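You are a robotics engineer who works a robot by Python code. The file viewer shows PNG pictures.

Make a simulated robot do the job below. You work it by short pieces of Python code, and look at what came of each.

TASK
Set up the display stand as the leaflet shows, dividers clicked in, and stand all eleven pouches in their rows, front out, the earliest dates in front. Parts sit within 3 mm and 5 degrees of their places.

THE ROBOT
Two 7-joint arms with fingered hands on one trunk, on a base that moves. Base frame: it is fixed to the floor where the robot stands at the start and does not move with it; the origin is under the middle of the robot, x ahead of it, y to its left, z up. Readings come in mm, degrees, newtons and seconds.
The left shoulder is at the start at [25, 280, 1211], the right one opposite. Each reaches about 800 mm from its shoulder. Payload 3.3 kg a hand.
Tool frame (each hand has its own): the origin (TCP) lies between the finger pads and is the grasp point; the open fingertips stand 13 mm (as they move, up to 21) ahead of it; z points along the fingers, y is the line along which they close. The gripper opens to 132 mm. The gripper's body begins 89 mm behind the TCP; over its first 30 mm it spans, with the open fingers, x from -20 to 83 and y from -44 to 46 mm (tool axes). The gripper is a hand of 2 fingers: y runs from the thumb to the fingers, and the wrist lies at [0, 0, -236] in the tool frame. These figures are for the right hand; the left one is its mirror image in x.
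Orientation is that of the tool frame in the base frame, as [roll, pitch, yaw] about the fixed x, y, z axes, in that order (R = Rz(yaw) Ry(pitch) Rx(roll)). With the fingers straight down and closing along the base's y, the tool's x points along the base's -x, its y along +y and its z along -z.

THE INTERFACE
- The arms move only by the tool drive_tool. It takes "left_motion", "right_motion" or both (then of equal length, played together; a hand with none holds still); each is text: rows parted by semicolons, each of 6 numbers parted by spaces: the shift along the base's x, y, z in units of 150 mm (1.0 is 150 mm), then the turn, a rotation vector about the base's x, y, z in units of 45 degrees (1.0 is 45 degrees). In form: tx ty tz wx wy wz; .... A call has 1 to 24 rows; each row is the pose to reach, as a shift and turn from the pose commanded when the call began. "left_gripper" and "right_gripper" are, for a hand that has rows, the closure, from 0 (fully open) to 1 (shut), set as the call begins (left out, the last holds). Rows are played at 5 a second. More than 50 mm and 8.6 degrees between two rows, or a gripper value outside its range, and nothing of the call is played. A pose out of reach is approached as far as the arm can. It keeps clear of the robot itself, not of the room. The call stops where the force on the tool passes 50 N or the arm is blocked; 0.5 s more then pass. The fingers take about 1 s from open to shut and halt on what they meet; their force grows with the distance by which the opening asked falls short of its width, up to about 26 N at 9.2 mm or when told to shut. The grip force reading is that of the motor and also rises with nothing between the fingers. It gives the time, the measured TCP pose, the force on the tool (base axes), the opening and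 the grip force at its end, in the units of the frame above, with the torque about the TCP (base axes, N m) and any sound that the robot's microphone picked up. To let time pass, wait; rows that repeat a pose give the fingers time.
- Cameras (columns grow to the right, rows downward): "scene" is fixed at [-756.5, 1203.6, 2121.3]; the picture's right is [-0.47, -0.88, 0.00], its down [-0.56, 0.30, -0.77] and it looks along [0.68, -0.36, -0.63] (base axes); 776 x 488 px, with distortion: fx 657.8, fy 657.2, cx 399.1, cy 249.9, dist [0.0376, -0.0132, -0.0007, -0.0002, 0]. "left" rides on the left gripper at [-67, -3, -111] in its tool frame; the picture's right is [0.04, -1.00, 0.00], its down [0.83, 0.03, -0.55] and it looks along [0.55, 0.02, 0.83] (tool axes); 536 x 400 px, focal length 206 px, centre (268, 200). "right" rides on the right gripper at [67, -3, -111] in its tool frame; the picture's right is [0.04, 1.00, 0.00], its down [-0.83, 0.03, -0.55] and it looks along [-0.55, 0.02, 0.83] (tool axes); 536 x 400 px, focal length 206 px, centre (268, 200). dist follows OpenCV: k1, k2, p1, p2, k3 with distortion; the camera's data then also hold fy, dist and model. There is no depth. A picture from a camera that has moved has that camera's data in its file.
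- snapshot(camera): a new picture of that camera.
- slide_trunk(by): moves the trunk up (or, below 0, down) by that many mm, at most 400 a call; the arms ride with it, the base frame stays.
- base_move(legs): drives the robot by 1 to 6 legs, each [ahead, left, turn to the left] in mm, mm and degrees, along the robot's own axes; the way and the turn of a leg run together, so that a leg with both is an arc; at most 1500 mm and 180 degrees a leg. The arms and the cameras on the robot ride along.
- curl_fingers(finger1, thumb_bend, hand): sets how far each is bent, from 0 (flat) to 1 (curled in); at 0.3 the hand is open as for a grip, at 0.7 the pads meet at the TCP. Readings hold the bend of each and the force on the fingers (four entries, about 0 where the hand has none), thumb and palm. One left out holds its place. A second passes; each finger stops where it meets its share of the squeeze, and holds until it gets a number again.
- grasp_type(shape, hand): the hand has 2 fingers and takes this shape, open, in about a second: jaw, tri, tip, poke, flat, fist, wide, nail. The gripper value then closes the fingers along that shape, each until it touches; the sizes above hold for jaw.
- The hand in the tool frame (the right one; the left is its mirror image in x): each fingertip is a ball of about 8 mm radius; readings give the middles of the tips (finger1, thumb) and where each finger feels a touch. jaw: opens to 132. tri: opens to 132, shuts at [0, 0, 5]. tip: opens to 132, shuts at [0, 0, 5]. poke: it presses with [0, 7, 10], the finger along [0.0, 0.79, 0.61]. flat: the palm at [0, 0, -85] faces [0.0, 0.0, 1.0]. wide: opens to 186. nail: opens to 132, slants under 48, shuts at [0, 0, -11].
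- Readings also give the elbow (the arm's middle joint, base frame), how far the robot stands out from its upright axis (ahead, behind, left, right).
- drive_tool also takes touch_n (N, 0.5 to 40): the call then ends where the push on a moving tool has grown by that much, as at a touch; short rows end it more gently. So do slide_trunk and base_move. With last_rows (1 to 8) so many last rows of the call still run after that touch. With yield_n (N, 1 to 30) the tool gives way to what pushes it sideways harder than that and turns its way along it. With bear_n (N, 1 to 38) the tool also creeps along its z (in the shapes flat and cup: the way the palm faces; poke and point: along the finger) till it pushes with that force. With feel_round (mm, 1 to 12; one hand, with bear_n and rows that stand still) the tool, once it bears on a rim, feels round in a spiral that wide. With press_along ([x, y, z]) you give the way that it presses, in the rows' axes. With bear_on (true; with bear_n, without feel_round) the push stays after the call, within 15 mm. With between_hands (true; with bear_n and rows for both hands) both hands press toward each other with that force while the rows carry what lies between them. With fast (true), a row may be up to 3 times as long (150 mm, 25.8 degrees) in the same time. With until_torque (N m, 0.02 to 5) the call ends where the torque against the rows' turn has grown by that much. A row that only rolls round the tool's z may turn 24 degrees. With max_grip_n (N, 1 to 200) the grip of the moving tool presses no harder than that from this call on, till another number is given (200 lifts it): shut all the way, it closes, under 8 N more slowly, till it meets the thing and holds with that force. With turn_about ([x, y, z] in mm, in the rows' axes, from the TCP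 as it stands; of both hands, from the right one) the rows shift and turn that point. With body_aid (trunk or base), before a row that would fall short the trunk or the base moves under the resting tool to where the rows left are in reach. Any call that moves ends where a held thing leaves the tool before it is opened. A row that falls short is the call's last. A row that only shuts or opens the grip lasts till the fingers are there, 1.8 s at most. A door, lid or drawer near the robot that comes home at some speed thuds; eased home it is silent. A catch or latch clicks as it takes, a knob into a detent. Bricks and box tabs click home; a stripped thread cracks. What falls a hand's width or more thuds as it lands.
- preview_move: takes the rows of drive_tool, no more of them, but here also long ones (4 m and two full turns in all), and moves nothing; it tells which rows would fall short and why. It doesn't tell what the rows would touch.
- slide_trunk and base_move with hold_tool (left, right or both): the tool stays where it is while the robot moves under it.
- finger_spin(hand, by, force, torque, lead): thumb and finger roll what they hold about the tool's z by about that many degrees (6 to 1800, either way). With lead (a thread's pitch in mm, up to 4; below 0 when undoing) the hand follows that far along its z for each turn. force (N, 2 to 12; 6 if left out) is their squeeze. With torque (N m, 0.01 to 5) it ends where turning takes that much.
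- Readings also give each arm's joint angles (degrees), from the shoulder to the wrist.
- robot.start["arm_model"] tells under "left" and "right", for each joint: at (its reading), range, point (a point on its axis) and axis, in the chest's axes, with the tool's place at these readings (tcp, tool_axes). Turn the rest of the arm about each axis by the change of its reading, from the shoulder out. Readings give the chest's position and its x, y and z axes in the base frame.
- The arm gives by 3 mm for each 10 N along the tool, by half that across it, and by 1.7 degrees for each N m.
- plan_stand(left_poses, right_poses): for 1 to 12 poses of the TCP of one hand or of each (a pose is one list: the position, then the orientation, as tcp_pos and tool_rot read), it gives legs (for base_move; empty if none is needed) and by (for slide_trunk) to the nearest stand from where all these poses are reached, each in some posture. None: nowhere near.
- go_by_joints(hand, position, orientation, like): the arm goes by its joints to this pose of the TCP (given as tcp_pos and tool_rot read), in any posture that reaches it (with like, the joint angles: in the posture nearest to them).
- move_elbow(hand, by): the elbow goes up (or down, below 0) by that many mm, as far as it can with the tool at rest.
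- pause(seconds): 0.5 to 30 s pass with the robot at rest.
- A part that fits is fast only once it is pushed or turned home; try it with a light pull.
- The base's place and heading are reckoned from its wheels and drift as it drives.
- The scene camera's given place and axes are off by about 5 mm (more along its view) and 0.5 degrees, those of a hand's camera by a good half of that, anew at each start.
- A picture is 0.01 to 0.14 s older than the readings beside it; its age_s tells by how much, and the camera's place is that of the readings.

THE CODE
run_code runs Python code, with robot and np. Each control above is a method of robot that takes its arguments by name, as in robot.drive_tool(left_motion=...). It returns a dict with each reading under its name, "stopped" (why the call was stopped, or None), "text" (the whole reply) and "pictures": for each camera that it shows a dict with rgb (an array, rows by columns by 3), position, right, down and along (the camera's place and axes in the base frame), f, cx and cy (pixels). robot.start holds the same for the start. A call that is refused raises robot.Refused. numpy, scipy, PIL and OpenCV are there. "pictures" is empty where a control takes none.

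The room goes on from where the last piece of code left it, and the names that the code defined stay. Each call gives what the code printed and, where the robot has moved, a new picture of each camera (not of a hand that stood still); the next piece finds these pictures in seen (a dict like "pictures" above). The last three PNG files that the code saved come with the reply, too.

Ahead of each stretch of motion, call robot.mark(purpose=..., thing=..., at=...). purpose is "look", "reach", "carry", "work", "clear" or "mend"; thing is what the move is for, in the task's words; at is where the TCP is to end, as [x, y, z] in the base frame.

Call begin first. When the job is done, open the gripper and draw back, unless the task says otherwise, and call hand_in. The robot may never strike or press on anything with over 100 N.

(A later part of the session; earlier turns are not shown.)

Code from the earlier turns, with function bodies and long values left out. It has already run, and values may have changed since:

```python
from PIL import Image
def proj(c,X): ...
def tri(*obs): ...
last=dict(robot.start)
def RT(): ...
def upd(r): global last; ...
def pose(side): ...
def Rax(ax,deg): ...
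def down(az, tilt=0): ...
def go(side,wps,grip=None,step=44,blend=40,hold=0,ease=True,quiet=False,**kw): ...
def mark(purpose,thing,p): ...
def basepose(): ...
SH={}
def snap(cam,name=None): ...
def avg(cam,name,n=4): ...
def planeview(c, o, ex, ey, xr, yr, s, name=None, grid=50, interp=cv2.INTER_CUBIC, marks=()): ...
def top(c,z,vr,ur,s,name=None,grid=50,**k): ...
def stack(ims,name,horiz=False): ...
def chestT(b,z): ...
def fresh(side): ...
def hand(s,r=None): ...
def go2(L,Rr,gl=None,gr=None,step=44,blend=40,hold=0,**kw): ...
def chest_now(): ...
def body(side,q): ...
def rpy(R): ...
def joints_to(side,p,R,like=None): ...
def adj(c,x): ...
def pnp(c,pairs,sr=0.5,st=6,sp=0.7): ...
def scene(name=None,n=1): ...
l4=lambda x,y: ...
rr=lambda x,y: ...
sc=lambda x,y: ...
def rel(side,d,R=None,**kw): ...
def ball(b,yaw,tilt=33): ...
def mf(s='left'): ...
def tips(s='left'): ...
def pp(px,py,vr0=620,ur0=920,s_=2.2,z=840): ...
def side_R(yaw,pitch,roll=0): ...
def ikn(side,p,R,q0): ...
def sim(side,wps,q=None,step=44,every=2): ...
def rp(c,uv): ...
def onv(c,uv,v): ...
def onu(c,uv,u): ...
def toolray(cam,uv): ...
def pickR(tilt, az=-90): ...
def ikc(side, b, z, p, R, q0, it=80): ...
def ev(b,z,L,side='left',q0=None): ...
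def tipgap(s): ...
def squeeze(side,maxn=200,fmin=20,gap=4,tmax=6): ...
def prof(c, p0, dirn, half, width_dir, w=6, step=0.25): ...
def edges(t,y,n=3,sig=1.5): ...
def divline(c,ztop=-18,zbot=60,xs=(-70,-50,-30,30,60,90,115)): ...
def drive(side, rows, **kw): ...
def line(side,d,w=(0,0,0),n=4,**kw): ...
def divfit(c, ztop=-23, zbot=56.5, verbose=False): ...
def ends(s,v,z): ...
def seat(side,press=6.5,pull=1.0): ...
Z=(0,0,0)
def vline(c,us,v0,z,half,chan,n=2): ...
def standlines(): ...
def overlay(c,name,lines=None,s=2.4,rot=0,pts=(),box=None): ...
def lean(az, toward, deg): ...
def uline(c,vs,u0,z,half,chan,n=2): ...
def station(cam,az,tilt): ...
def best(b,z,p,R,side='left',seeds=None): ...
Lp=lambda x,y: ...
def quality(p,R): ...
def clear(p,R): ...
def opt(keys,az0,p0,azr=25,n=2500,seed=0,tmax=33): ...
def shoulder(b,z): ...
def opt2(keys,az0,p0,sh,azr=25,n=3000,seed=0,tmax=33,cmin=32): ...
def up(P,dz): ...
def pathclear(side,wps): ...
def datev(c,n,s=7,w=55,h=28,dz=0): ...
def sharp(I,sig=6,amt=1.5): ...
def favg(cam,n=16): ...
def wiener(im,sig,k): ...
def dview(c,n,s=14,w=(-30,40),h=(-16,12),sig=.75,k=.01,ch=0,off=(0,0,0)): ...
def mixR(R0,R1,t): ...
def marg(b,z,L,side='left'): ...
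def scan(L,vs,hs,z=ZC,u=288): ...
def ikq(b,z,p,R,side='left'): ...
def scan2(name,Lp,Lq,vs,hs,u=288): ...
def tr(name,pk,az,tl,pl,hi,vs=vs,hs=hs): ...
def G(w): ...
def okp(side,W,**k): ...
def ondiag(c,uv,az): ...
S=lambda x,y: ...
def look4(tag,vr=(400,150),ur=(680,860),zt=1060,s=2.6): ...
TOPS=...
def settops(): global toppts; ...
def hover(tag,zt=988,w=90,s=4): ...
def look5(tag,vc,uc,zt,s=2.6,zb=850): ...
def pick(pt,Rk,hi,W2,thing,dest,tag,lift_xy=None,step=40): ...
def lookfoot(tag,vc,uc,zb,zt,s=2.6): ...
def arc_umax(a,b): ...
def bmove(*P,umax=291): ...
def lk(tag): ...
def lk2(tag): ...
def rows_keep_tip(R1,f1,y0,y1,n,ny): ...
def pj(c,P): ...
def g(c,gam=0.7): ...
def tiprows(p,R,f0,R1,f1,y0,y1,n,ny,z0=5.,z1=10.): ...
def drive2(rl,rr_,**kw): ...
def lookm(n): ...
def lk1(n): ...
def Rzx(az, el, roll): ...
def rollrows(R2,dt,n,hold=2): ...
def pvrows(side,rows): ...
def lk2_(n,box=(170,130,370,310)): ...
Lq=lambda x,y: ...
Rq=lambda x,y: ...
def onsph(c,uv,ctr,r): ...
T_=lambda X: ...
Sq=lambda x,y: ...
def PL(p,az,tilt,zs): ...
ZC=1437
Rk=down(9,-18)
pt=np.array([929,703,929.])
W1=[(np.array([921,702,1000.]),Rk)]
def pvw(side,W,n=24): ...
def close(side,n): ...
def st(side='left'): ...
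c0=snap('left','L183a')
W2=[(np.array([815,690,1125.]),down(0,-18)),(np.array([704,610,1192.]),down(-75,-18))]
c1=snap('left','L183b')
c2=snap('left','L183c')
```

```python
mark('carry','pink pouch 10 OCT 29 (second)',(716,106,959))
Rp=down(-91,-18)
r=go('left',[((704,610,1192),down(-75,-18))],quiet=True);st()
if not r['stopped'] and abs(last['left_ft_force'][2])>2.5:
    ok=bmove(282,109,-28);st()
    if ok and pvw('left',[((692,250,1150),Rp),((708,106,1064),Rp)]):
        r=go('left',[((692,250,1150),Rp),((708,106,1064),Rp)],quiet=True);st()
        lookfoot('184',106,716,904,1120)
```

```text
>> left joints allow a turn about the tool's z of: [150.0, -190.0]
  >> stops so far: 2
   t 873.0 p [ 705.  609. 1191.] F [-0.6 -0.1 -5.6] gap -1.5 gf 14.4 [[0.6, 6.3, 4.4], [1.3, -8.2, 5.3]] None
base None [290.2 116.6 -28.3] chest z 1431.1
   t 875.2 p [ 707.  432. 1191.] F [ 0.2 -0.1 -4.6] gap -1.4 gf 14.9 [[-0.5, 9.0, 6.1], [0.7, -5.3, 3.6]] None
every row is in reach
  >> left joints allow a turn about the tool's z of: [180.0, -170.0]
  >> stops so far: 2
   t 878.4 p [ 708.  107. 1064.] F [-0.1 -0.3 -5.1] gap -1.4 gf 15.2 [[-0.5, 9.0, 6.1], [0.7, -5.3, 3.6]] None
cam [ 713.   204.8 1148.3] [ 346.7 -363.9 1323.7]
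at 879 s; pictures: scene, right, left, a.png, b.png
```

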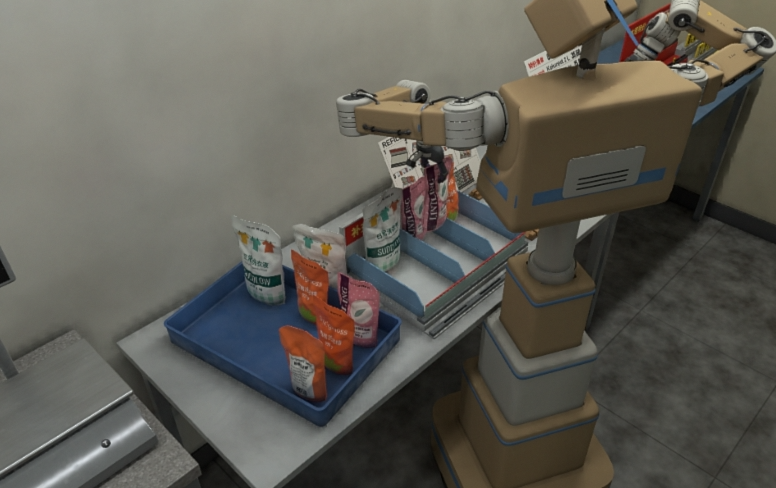

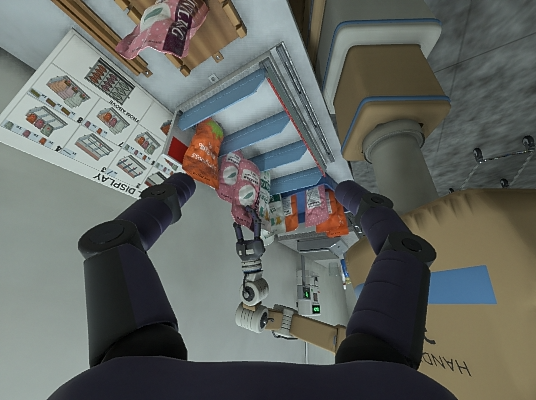

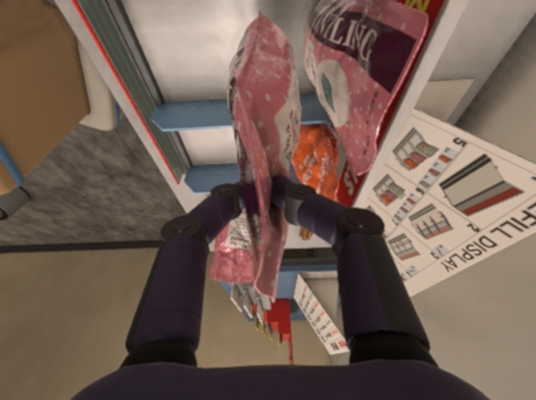

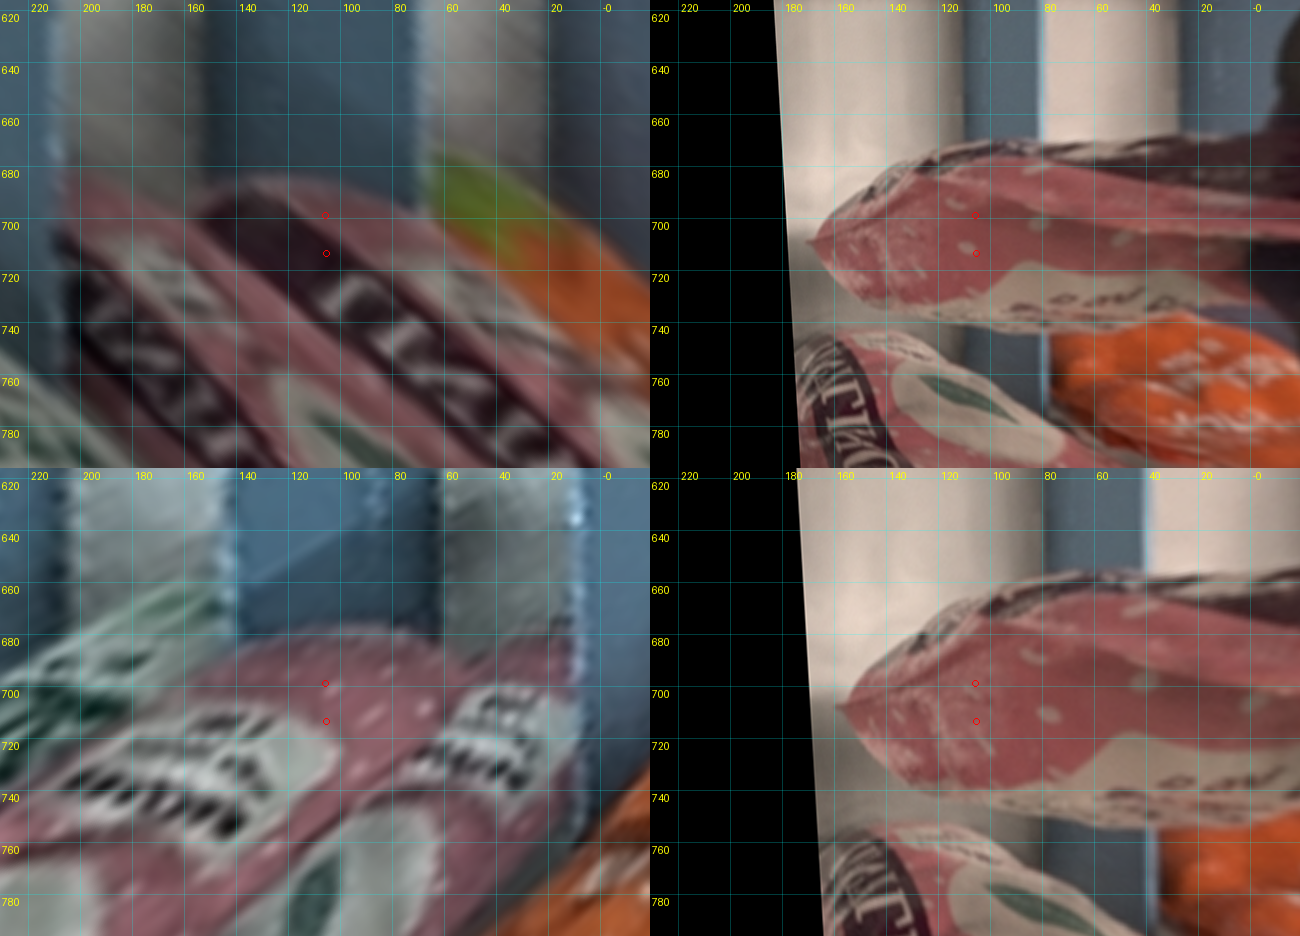

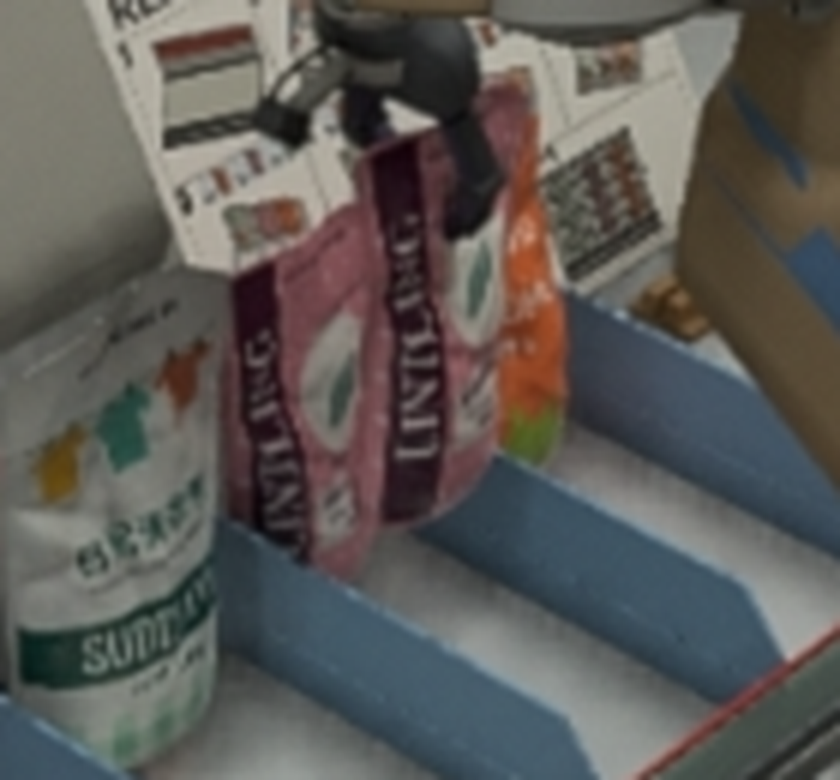

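```python
cr=avg('right','R184b',4);cs=scene('S184b',4)
mk=[(179,877),(37,877),(107,1064)]
A=planeview(cr,(707,0,0),(0,1,0),(0,0,1),(220,-10),(1140,800),2.8,None,20,marks=mk)
B=planeview(cs,(707,0,0),(0,1,0),(0,0,1),(220,-10),(1140,800),2.8,None,20,marks=mk)
stack([A,B],'a.png',True)
```

```text
at 882 s; pictures: a.png
```

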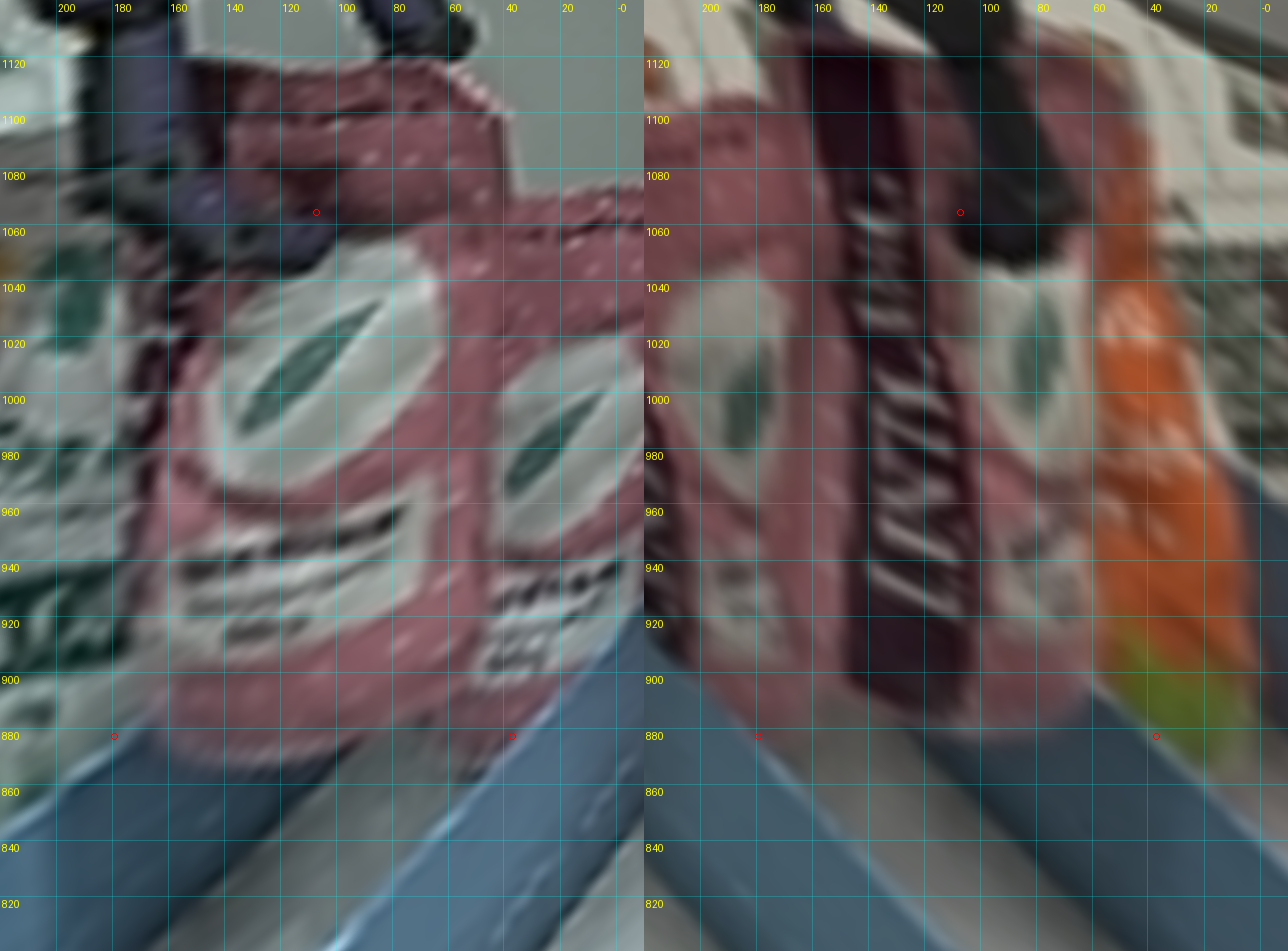

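```python
r=go('left',[((714,110,1044),Rp),((717,110,985),Rp)],step=16,quiet=True,touch_n=3);st()
if not r['stopped']:
    r=drive('left',[((0,0,-4*k),Z) for k in range(1,9)],touch_n=2.5);st()
    r=upd(robot.pause(seconds=0.5));st()
look5('185',106,716,1015)
```

```text
>> left joints allow a turn about the tool's z of: [180.0, -200.0]
  >> stops so far: 2
   t 887.9 p [717. 110. 985.] F [-0.3 -0.1 -5.4] gap -2.1 gf 15.4 [[-0.5, 9.0, 6.1], [0.2, -4.9, 5.4]] None
  >> left joints allow a turn about the tool's z of: [170.0, -210.0]
  >> stops so far: 2
  >> stopped in row 8 (left hand): the force on the tool changed by as much as was asked; the commanded pose now lies on the row's line, as far along as the tool got
t 890.3 stopped: stopped in row 8 (left hand): the force on the tool changed by as much as was asked; the commanded pose now lies on the row's line, as far along as the tool got {}
left p [717.6 109.2 958. ] z [-0.009, -0.309, -0.951] x [-0.017, -0.951, 0.309] F [-0.9  0.1 -2.6] M [-0.02, -0.02, 0.01] w 0.0 gf 15.0 
   q [62.5, 39.6, -92.3, 95.1, -52.5, -18.3, -17.3] elbow [ 700.4  394.7 1318.5]
   t 890.3 p [718. 109. 958.] F [-0.9  0.1 -2.6] gap -0.4 gf 15.0 [[0.5, 10.3, 6.7], [0.8, -5.2, 4.8]] stopped in row 8 (left hand): the force on the tool changed by as much as was asked; the commanded pose now lies on the row's line, as far along as the tool got
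   t 890.9 p [718. 109. 958.] F [ 0.4 -0.9 -2.3] gap -1.6 gf 15.9 [[0.5, 10.3, 6.7], [0.3, -3.8, 4.0]] None
at 891 s; pictures: scene, left, a.png
```

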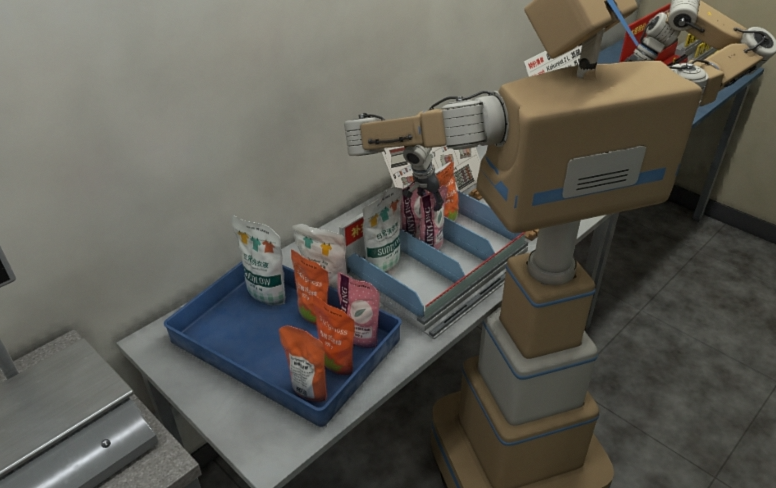

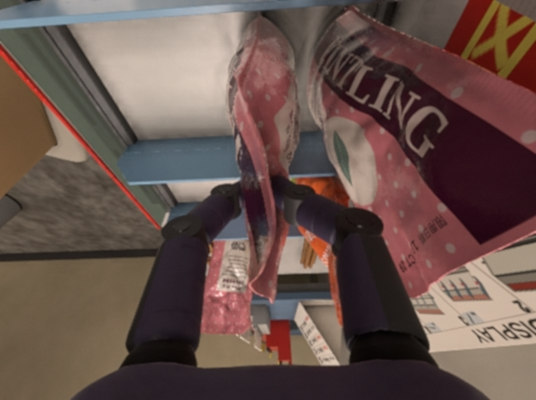

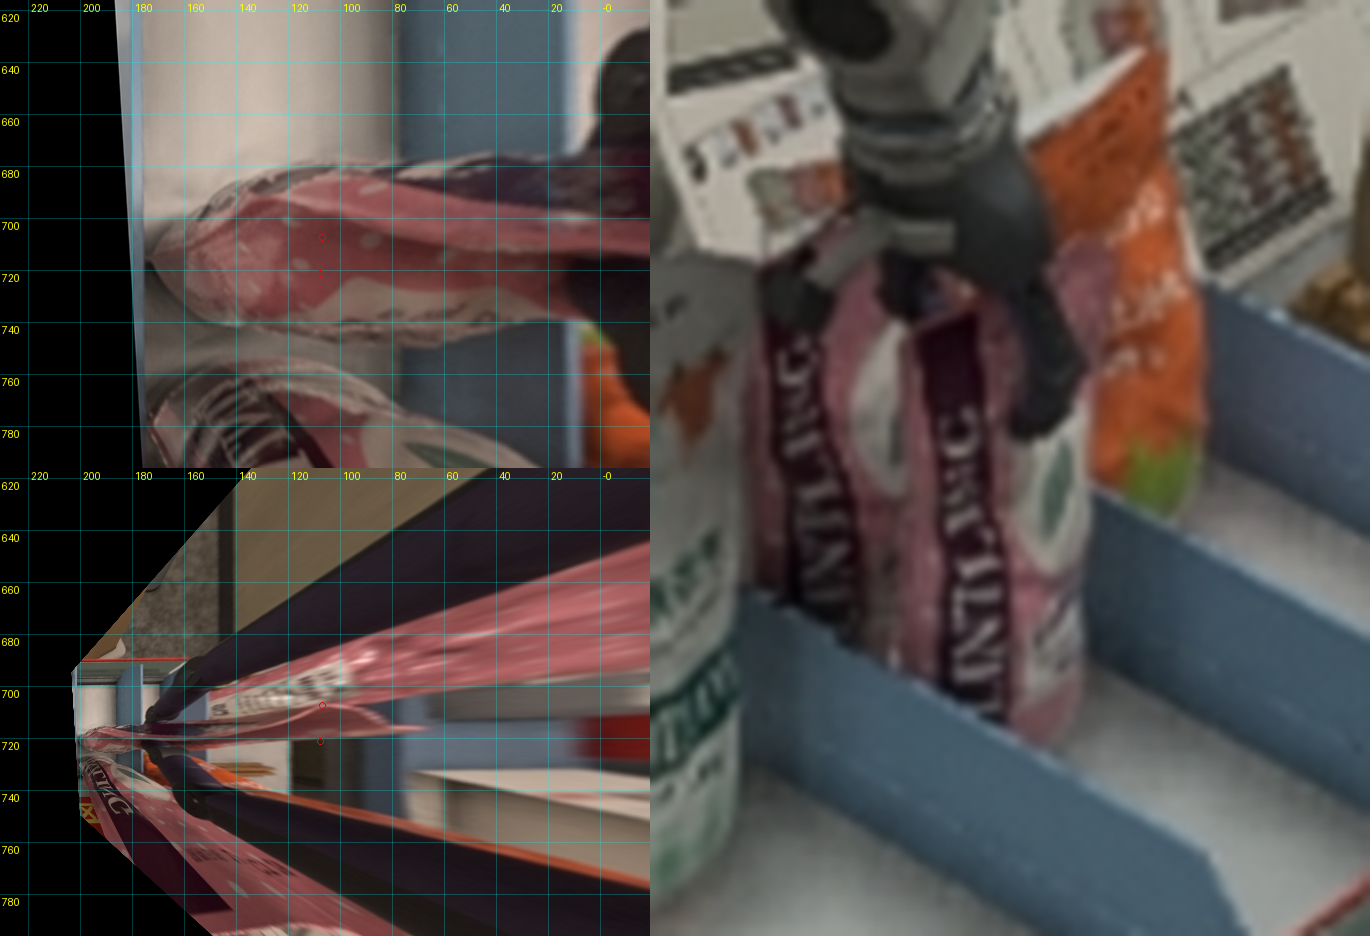

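```python
r=drive('left',[((0,0,-2),Z),((0,0,-4),Z)]);st()
mark('clear','pink pouch 10 OCT 29 (second)',(716,109,1075))
r=drive('left',[((0,0,0),Z),((-0.5,0,2),Z),((-1,0,4),Z),((-1.5,0,6),Z),((-2,0,8),Z)],left_gripper=G(44));st()
look5('186',106,716,1015)
```

```text
>> left joints allow a turn about the tool's z of: [170.0, -210.0]
  >> stops so far: 2
t 894.3 stopped: None {}
left p [715.4 108.7 955.6] z [-0.009, -0.309, -0.951] x [-0.017, -0.951, 0.309] F [-0.3  1.1  0.8] M [0.0, 0.04, 0.0] w 0.0 gf 15.0 
   q [62.1, 39.4, -92.4, 94.6, -52.0, -18.3, -17.8] elbow [ 703.8  395.4 1316.2]
   t 894.3 p [715. 109. 956.] F [-0.3  1.1  0.8] gap -1.6 gf 15.0 [[0.5, 10.3, 6.7], [0.3, -3.8, 4.0]] None
  >> left joints allow a turn about the tool's z of: [170.0, -200.0]
  >> stops so far: 2
t 897.1 stopped: None {}
left p [716.  109.1 961.8] z [-0.006, -0.306, -0.952] x [-0.018, -0.952, 0.306] F [-0.2  0.1  0.3] M [-0.02, 0.02, -0.02] w 45.3 gf 0.1 
   q [62.7, 39.9, -92.0, 96.2, -53.2, -18.6, -16.6] elbow [ 702.9  395.9 1319.4]
   t 897.1 p [716. 109. 962.] F [-0.2  0.1  0.3] gap 45.0 gf 0.1 [[0.2, 30.1, 5.0], [0.3, -30.9, 5.1]] None
at 897 s; pictures: scene, left, a.png
```

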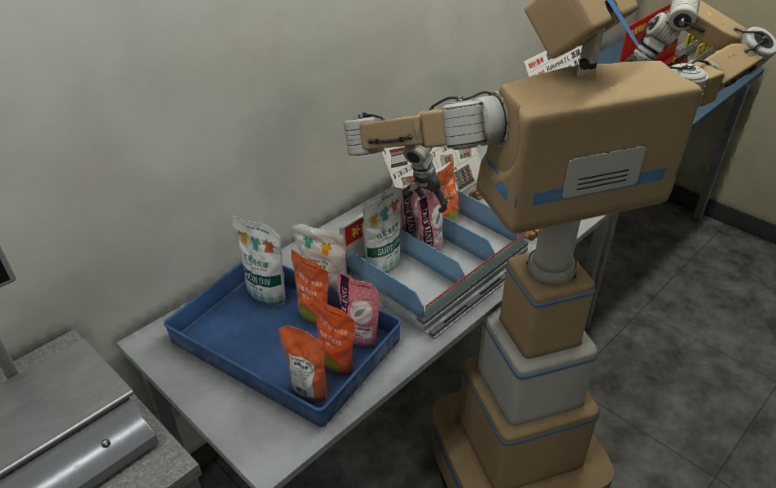

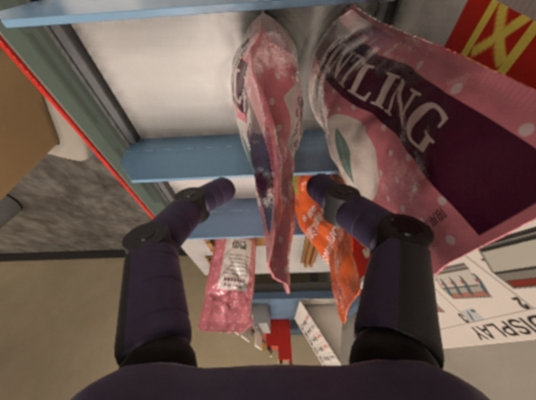

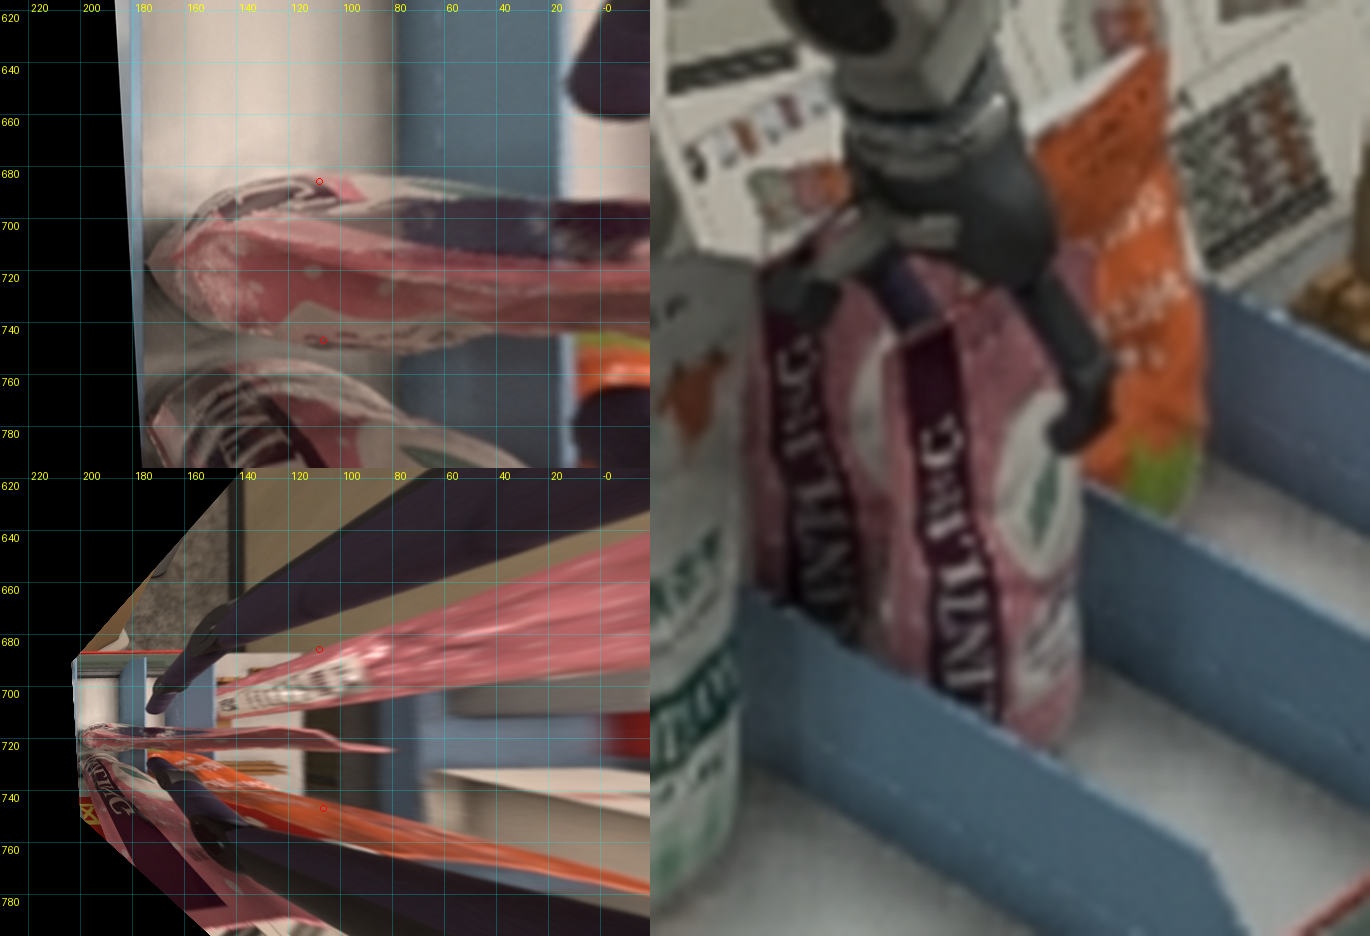

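```python
print(TOPS,ZC)
def leanR(R,toward,deg):
    a=np.radians(toward);return Rax([-np.sin(a),np.cos(a),0],deg)@R
vs=[190,220,250,280,310,340,370,400]
for tilt in(-8,-18):
    Lp=[(np.array([848,470+(z-975)*.176,z]),leanR(down(10,tilt),100,10)) for z in(975,1085)]+[(np.array([800,470,1180.]),down(0,tilt))]
    Lq=PL((683,269),-91,tilt,(1000,1110))
    scan2('tilt %d'%tilt,Lp,Lq,vs,[-36,-28,-20,-10,0])
```

```text
{'P1': ((555, 506), (679, 536), 990), 'O3': ((530, 624), (660, 638), 990), 'O4': ((709, 548), (844, 558), 990), 'P2': ((797, 178), (797, 52), 1014), 'O1': ((779, 48), (792, -72), 1012), 'W2': ((865, 571), (1035, 605), 1045), 'O2b': ((511, 731), (640, 763), 985), 'Pb': ((868, 683), (994, 710), 988), 'Wp': ((769, 464), (929, 494), 1035), 'W1': ((767, 359), (773, 194), 1064)} 1437
tilt -8  v: 190 220 250 280 310 340 370 400  |  190 220 250 280 310 340 370 400
   h  -36   .   .   .   .   3   7  10  12  |    5   8  12  17  22  25  25  26
   h  -28   .   2   6   9  11  13  15  17  |   14  18  22  25  26  26  26  26
   h  -20   9  11  13  15  16  17  18  19  |   24  25  26  26  27  26  22  15
   h  -10  16  17  18  19  19  20  20  20  |   26  27  27  26  20  13   5   .
   h    0   .   .   .   .   .   .   .   .  |   27  24  18  11   3   .   .   .
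tilt -18  v: 190 220 250 280 310 340 370 400  |  190 220 250 280 310 340 370 400
   h  -36   9   .   .   .   3   7  10  12  |    3   5   8  12  16  21  27  29
   h  -28   .   1   5   8  11  13  15  16  |   11  14  17  21  26  30  30  30
   h  -20   9  11  13  14  16  17  18  19  |   21  24  27  30  30  31  31  27
   h  -10  17  18  19  19  20  21  21  21  |   30  30  31  31  31  25  19  11
   h    0  21  22  22  22  22  22   .   .  |   31  31  28  22  16   9   0   .
at 897 s; pictures: none, as the robot has not moved
```

```python
TOPS['Pb']=((718,172),(722,44),1014);settops()
r=go('left',[((717,109,1040),Rp),((705,125,1125),down(-80,-14))],quiet=True);st()
mark('reach','white pouch 17 AUG 28',(850,470,975))
ok=bmove(287,340,-16);st()
Rw=leanR(down(10,-8),100,10)
W=[((780,470,1125),down(-20,-8)),((848,488,1090),Rw)]
print(pathclear('left',W))
if ok and pvw('left',W):
    r=go('left',W,grip=G(64),quiet=True);st()
    hover('187',1035,100,3.6)
```

```text
>> left joints allow a turn about the tool's z of: [200.0, -140.0]
  >> stops so far: 2
   t 899.0 p [ 705.  124. 1125.] F [ 0.2  0.7 -0.1] gap 45.0 gf 0.1 [[0.2, 30.1, 5.0], [0.3, -30.9, 5.1]] None
split [287. 228. -22.] 290 288
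base None [284.4 337.5 -16. ] chest z 1430.5
   t 901.6 p [ 688.  435. 1124.] F [-0.  -0.1 -0.5] gap 45.0 gf 0.1 [[0.2, 30.1, 5.0], [0.3, -30.9, 5.1]] None
[96. 92. 88. 85. 83. 81. 79. 78. 78. 78. 78. 79. 80. 79. 77. 76. 72. 69. 66. 62. 59. 55. 53. 51. 50.]
every row is in reach
  >> left joints allow a turn about the tool's z of: [260.0, -110.0]
  >> stops so far: 2
   t 904.2 p [ 847.  488. 1091.] F [0.5 0.2 0.1] gap 65.0 gf 0.2 [[0.1, 40.6, 4.9], [0.1, -40.4, 4.9]] None
cam [ 764.2  493.1 1189.7]
at 904 s; pictures: scene, right, left, a.png
```

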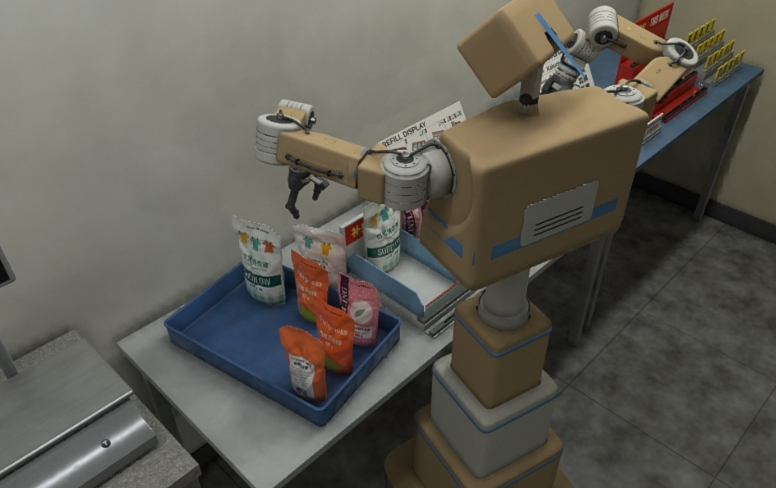

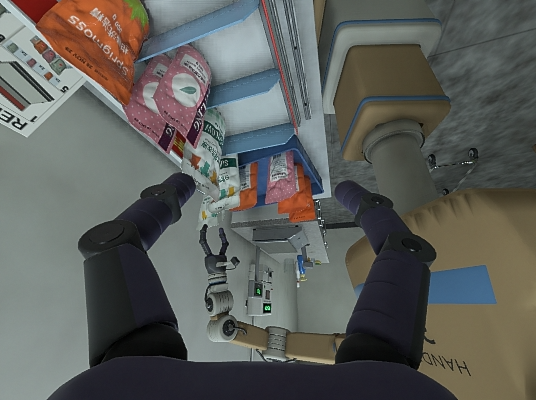

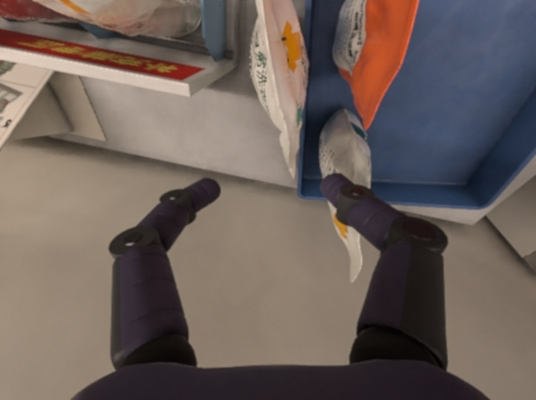

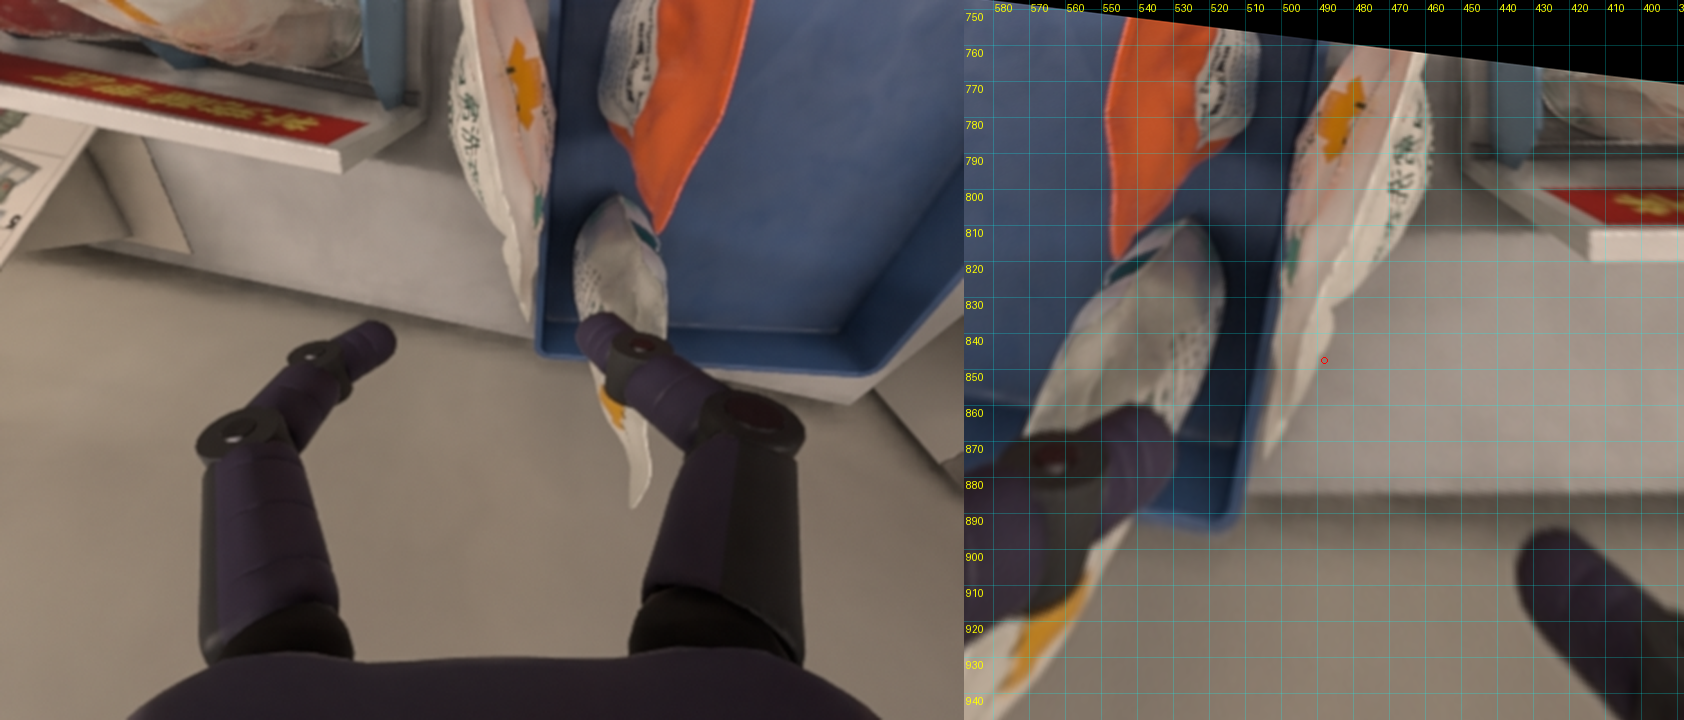

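```python
cs=scene('S187',4);cl=SH['L187'];cr=avg('right','R187',4)
X,res=tri((cl,(531/1.8-.5,323/1.8-.5)),(cs,(293.5,225.5)));print(X,res)
L=[(np.array([769,464,1035.]),np.array([929,494,1035.]))]
A=overlay(cs,None,L,9,box=(270,200,370,300),pts=[X])
B=overlay(cr,None,L,9,box=(180,130,280,230),pts=[X])
stack([A,B],'a.png',True)
```

```text
[ 892.3  508.3 1012.6] [1.3 1.3]
at 904 s; pictures: a.png
```

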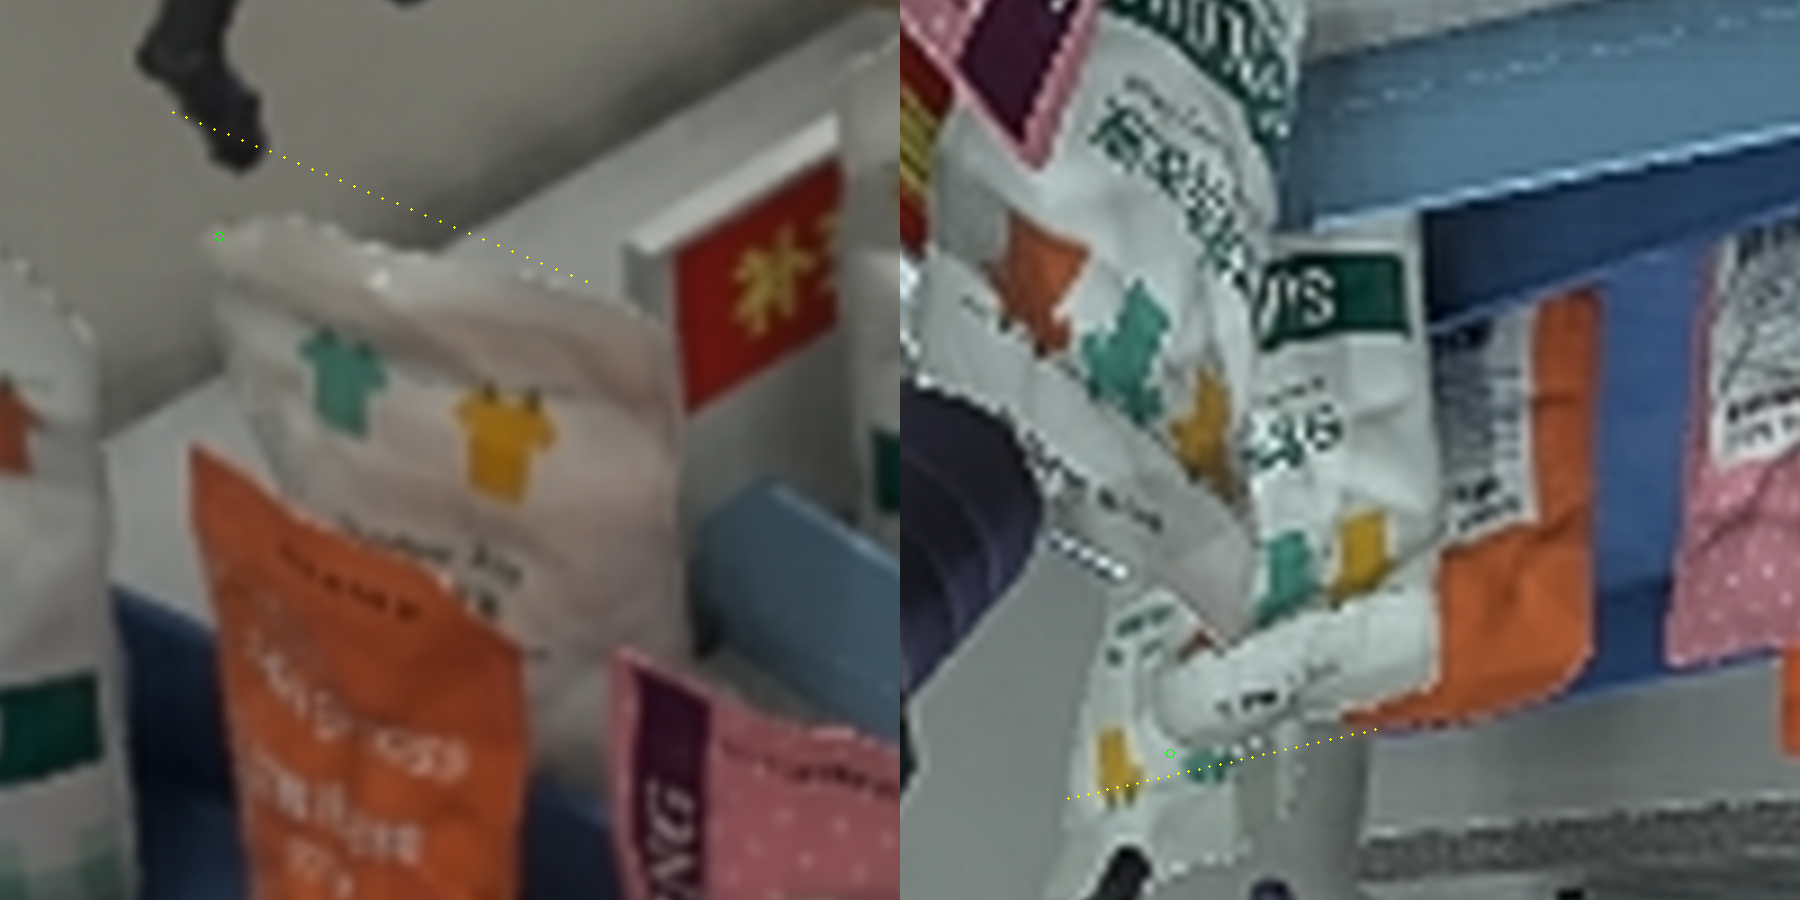

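```python
print(tri((cs,(343.3-.5,235.6-.5)),(cr,(239.4-.5,206.7-.5))))
print(tri((cs,(292.8-.5,226.3-.5)),(cr,(208.9-.5,210.6-.5)),(cl,(294.5,179))))
print(tri((cr,(208.9-.5,210.6-.5)),(cl,(294.5,179))))
# fingertip check of the scene camera
print(tips(), proj(cs,np.array(tips())))
d=np.array([np.cos(np.radians(13)),np.sin(np.radians(13)),0]);n=np.array([-d[1],d[0],0]);up=np.array([0,0,1.])*np.cos(np.radians(10))+n*np.sin(np.radians(10))
o=np.array([812,488,1008.])
A=planeview(cs,o,d,up,(130,-130),(40,-260),3,None,20);B=planeview(cr,o,d,up,(130,-130),(40,-260),3,None,20)
stack([A,B],'a.png',True)
top(cl,1005,(580,400),(730,920),4.5,'b.png',10);
```

```text
(array([ 743. ,  456.4, 1026.9]), array([2.3, 2.3]))
(array([ 900.1,  507.2, 1002.2]), array([4.8, 3.4, 2.1]))
(array([900.8, 509.1, 998.1]), array([0.4, 0.4]))
[array([ 855. ,  448. , 1092.9]), array([ 841.7,  526.7, 1079.2])] [[316.6 198.5]
 [298.  216.7]]
at 904 s; pictures: a.png, b.png
```

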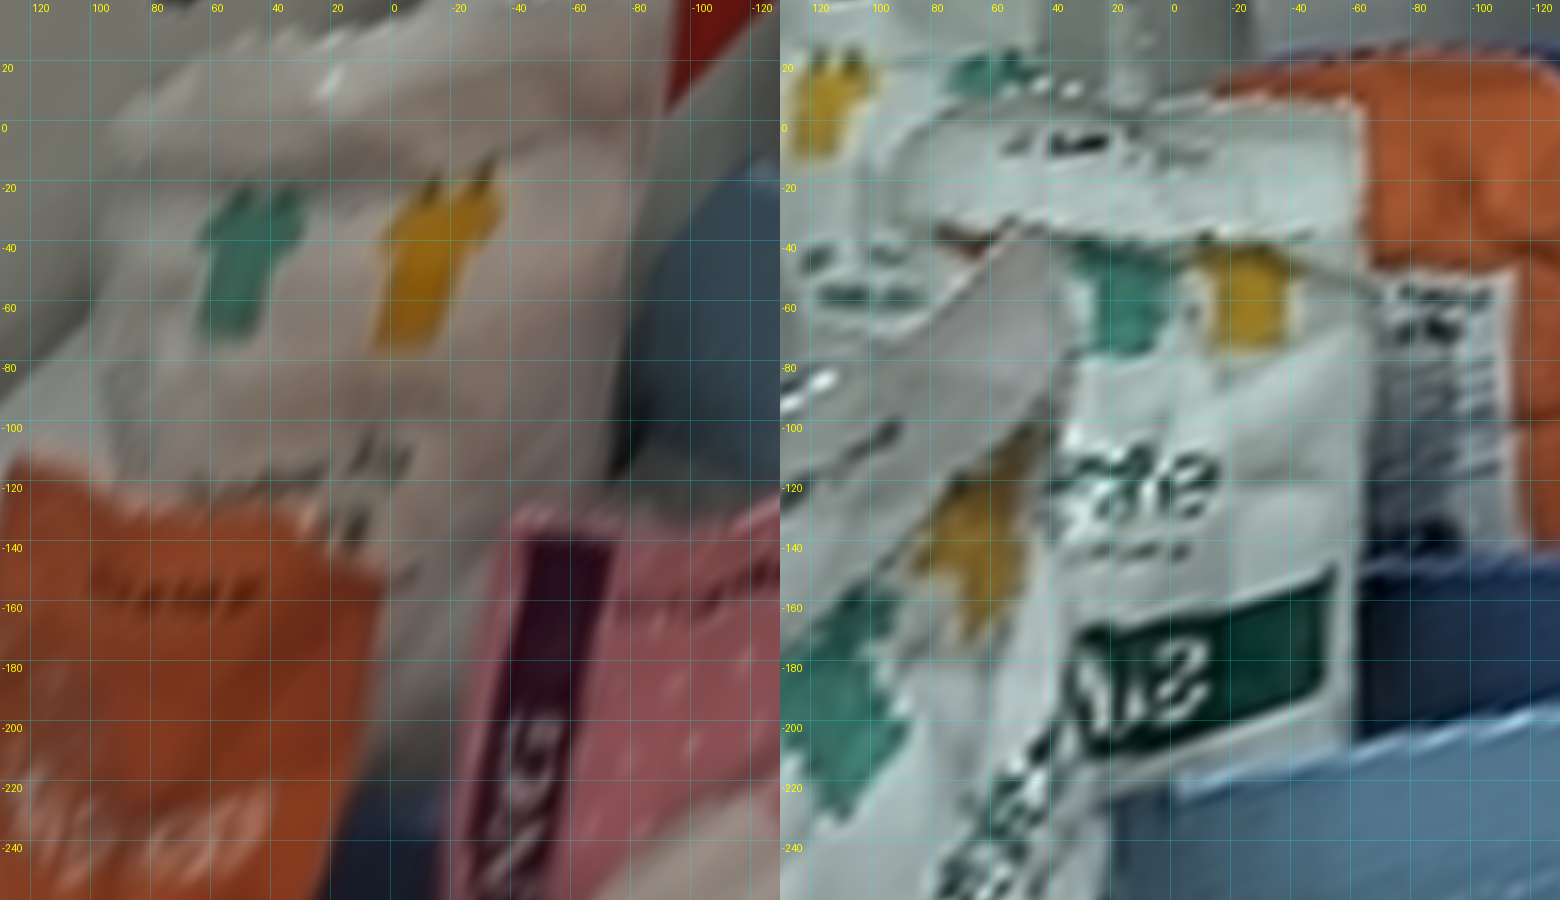

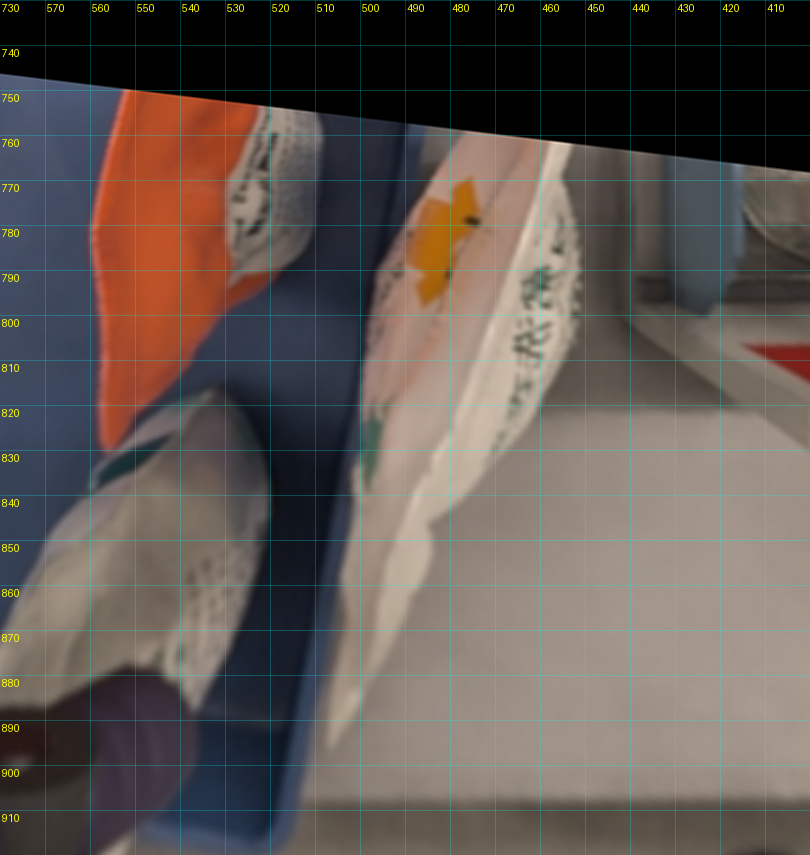

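```python
mark('reach','white pouch 17 AUG 28',(824,474,957))
Rw=leanR(down(16,-8),106,7)
W=[((822,484,1045),Rw),((824,474,957),Rw)]
if pvw('left',W):
    r=go('left',W,step=20,quiet=True,touch_n=3);st()
    hover('188',957,100,3.6)
```

```text
every row is in reach
  >> left joints allow a turn about the tool's z of: [260.0, -300.0]
  >> stops so far: 2
   t 910.1 p [827. 474. 956.] F [-0.2 -0.8 -0.6] gap 65.0 gf 0.0 [[0.1, 40.6, 4.9], [0.1, -40.4, 4.9]] None
cam [ 743.7  465.1 1054.9]
at 910 s; pictures: scene, left, a.png
```

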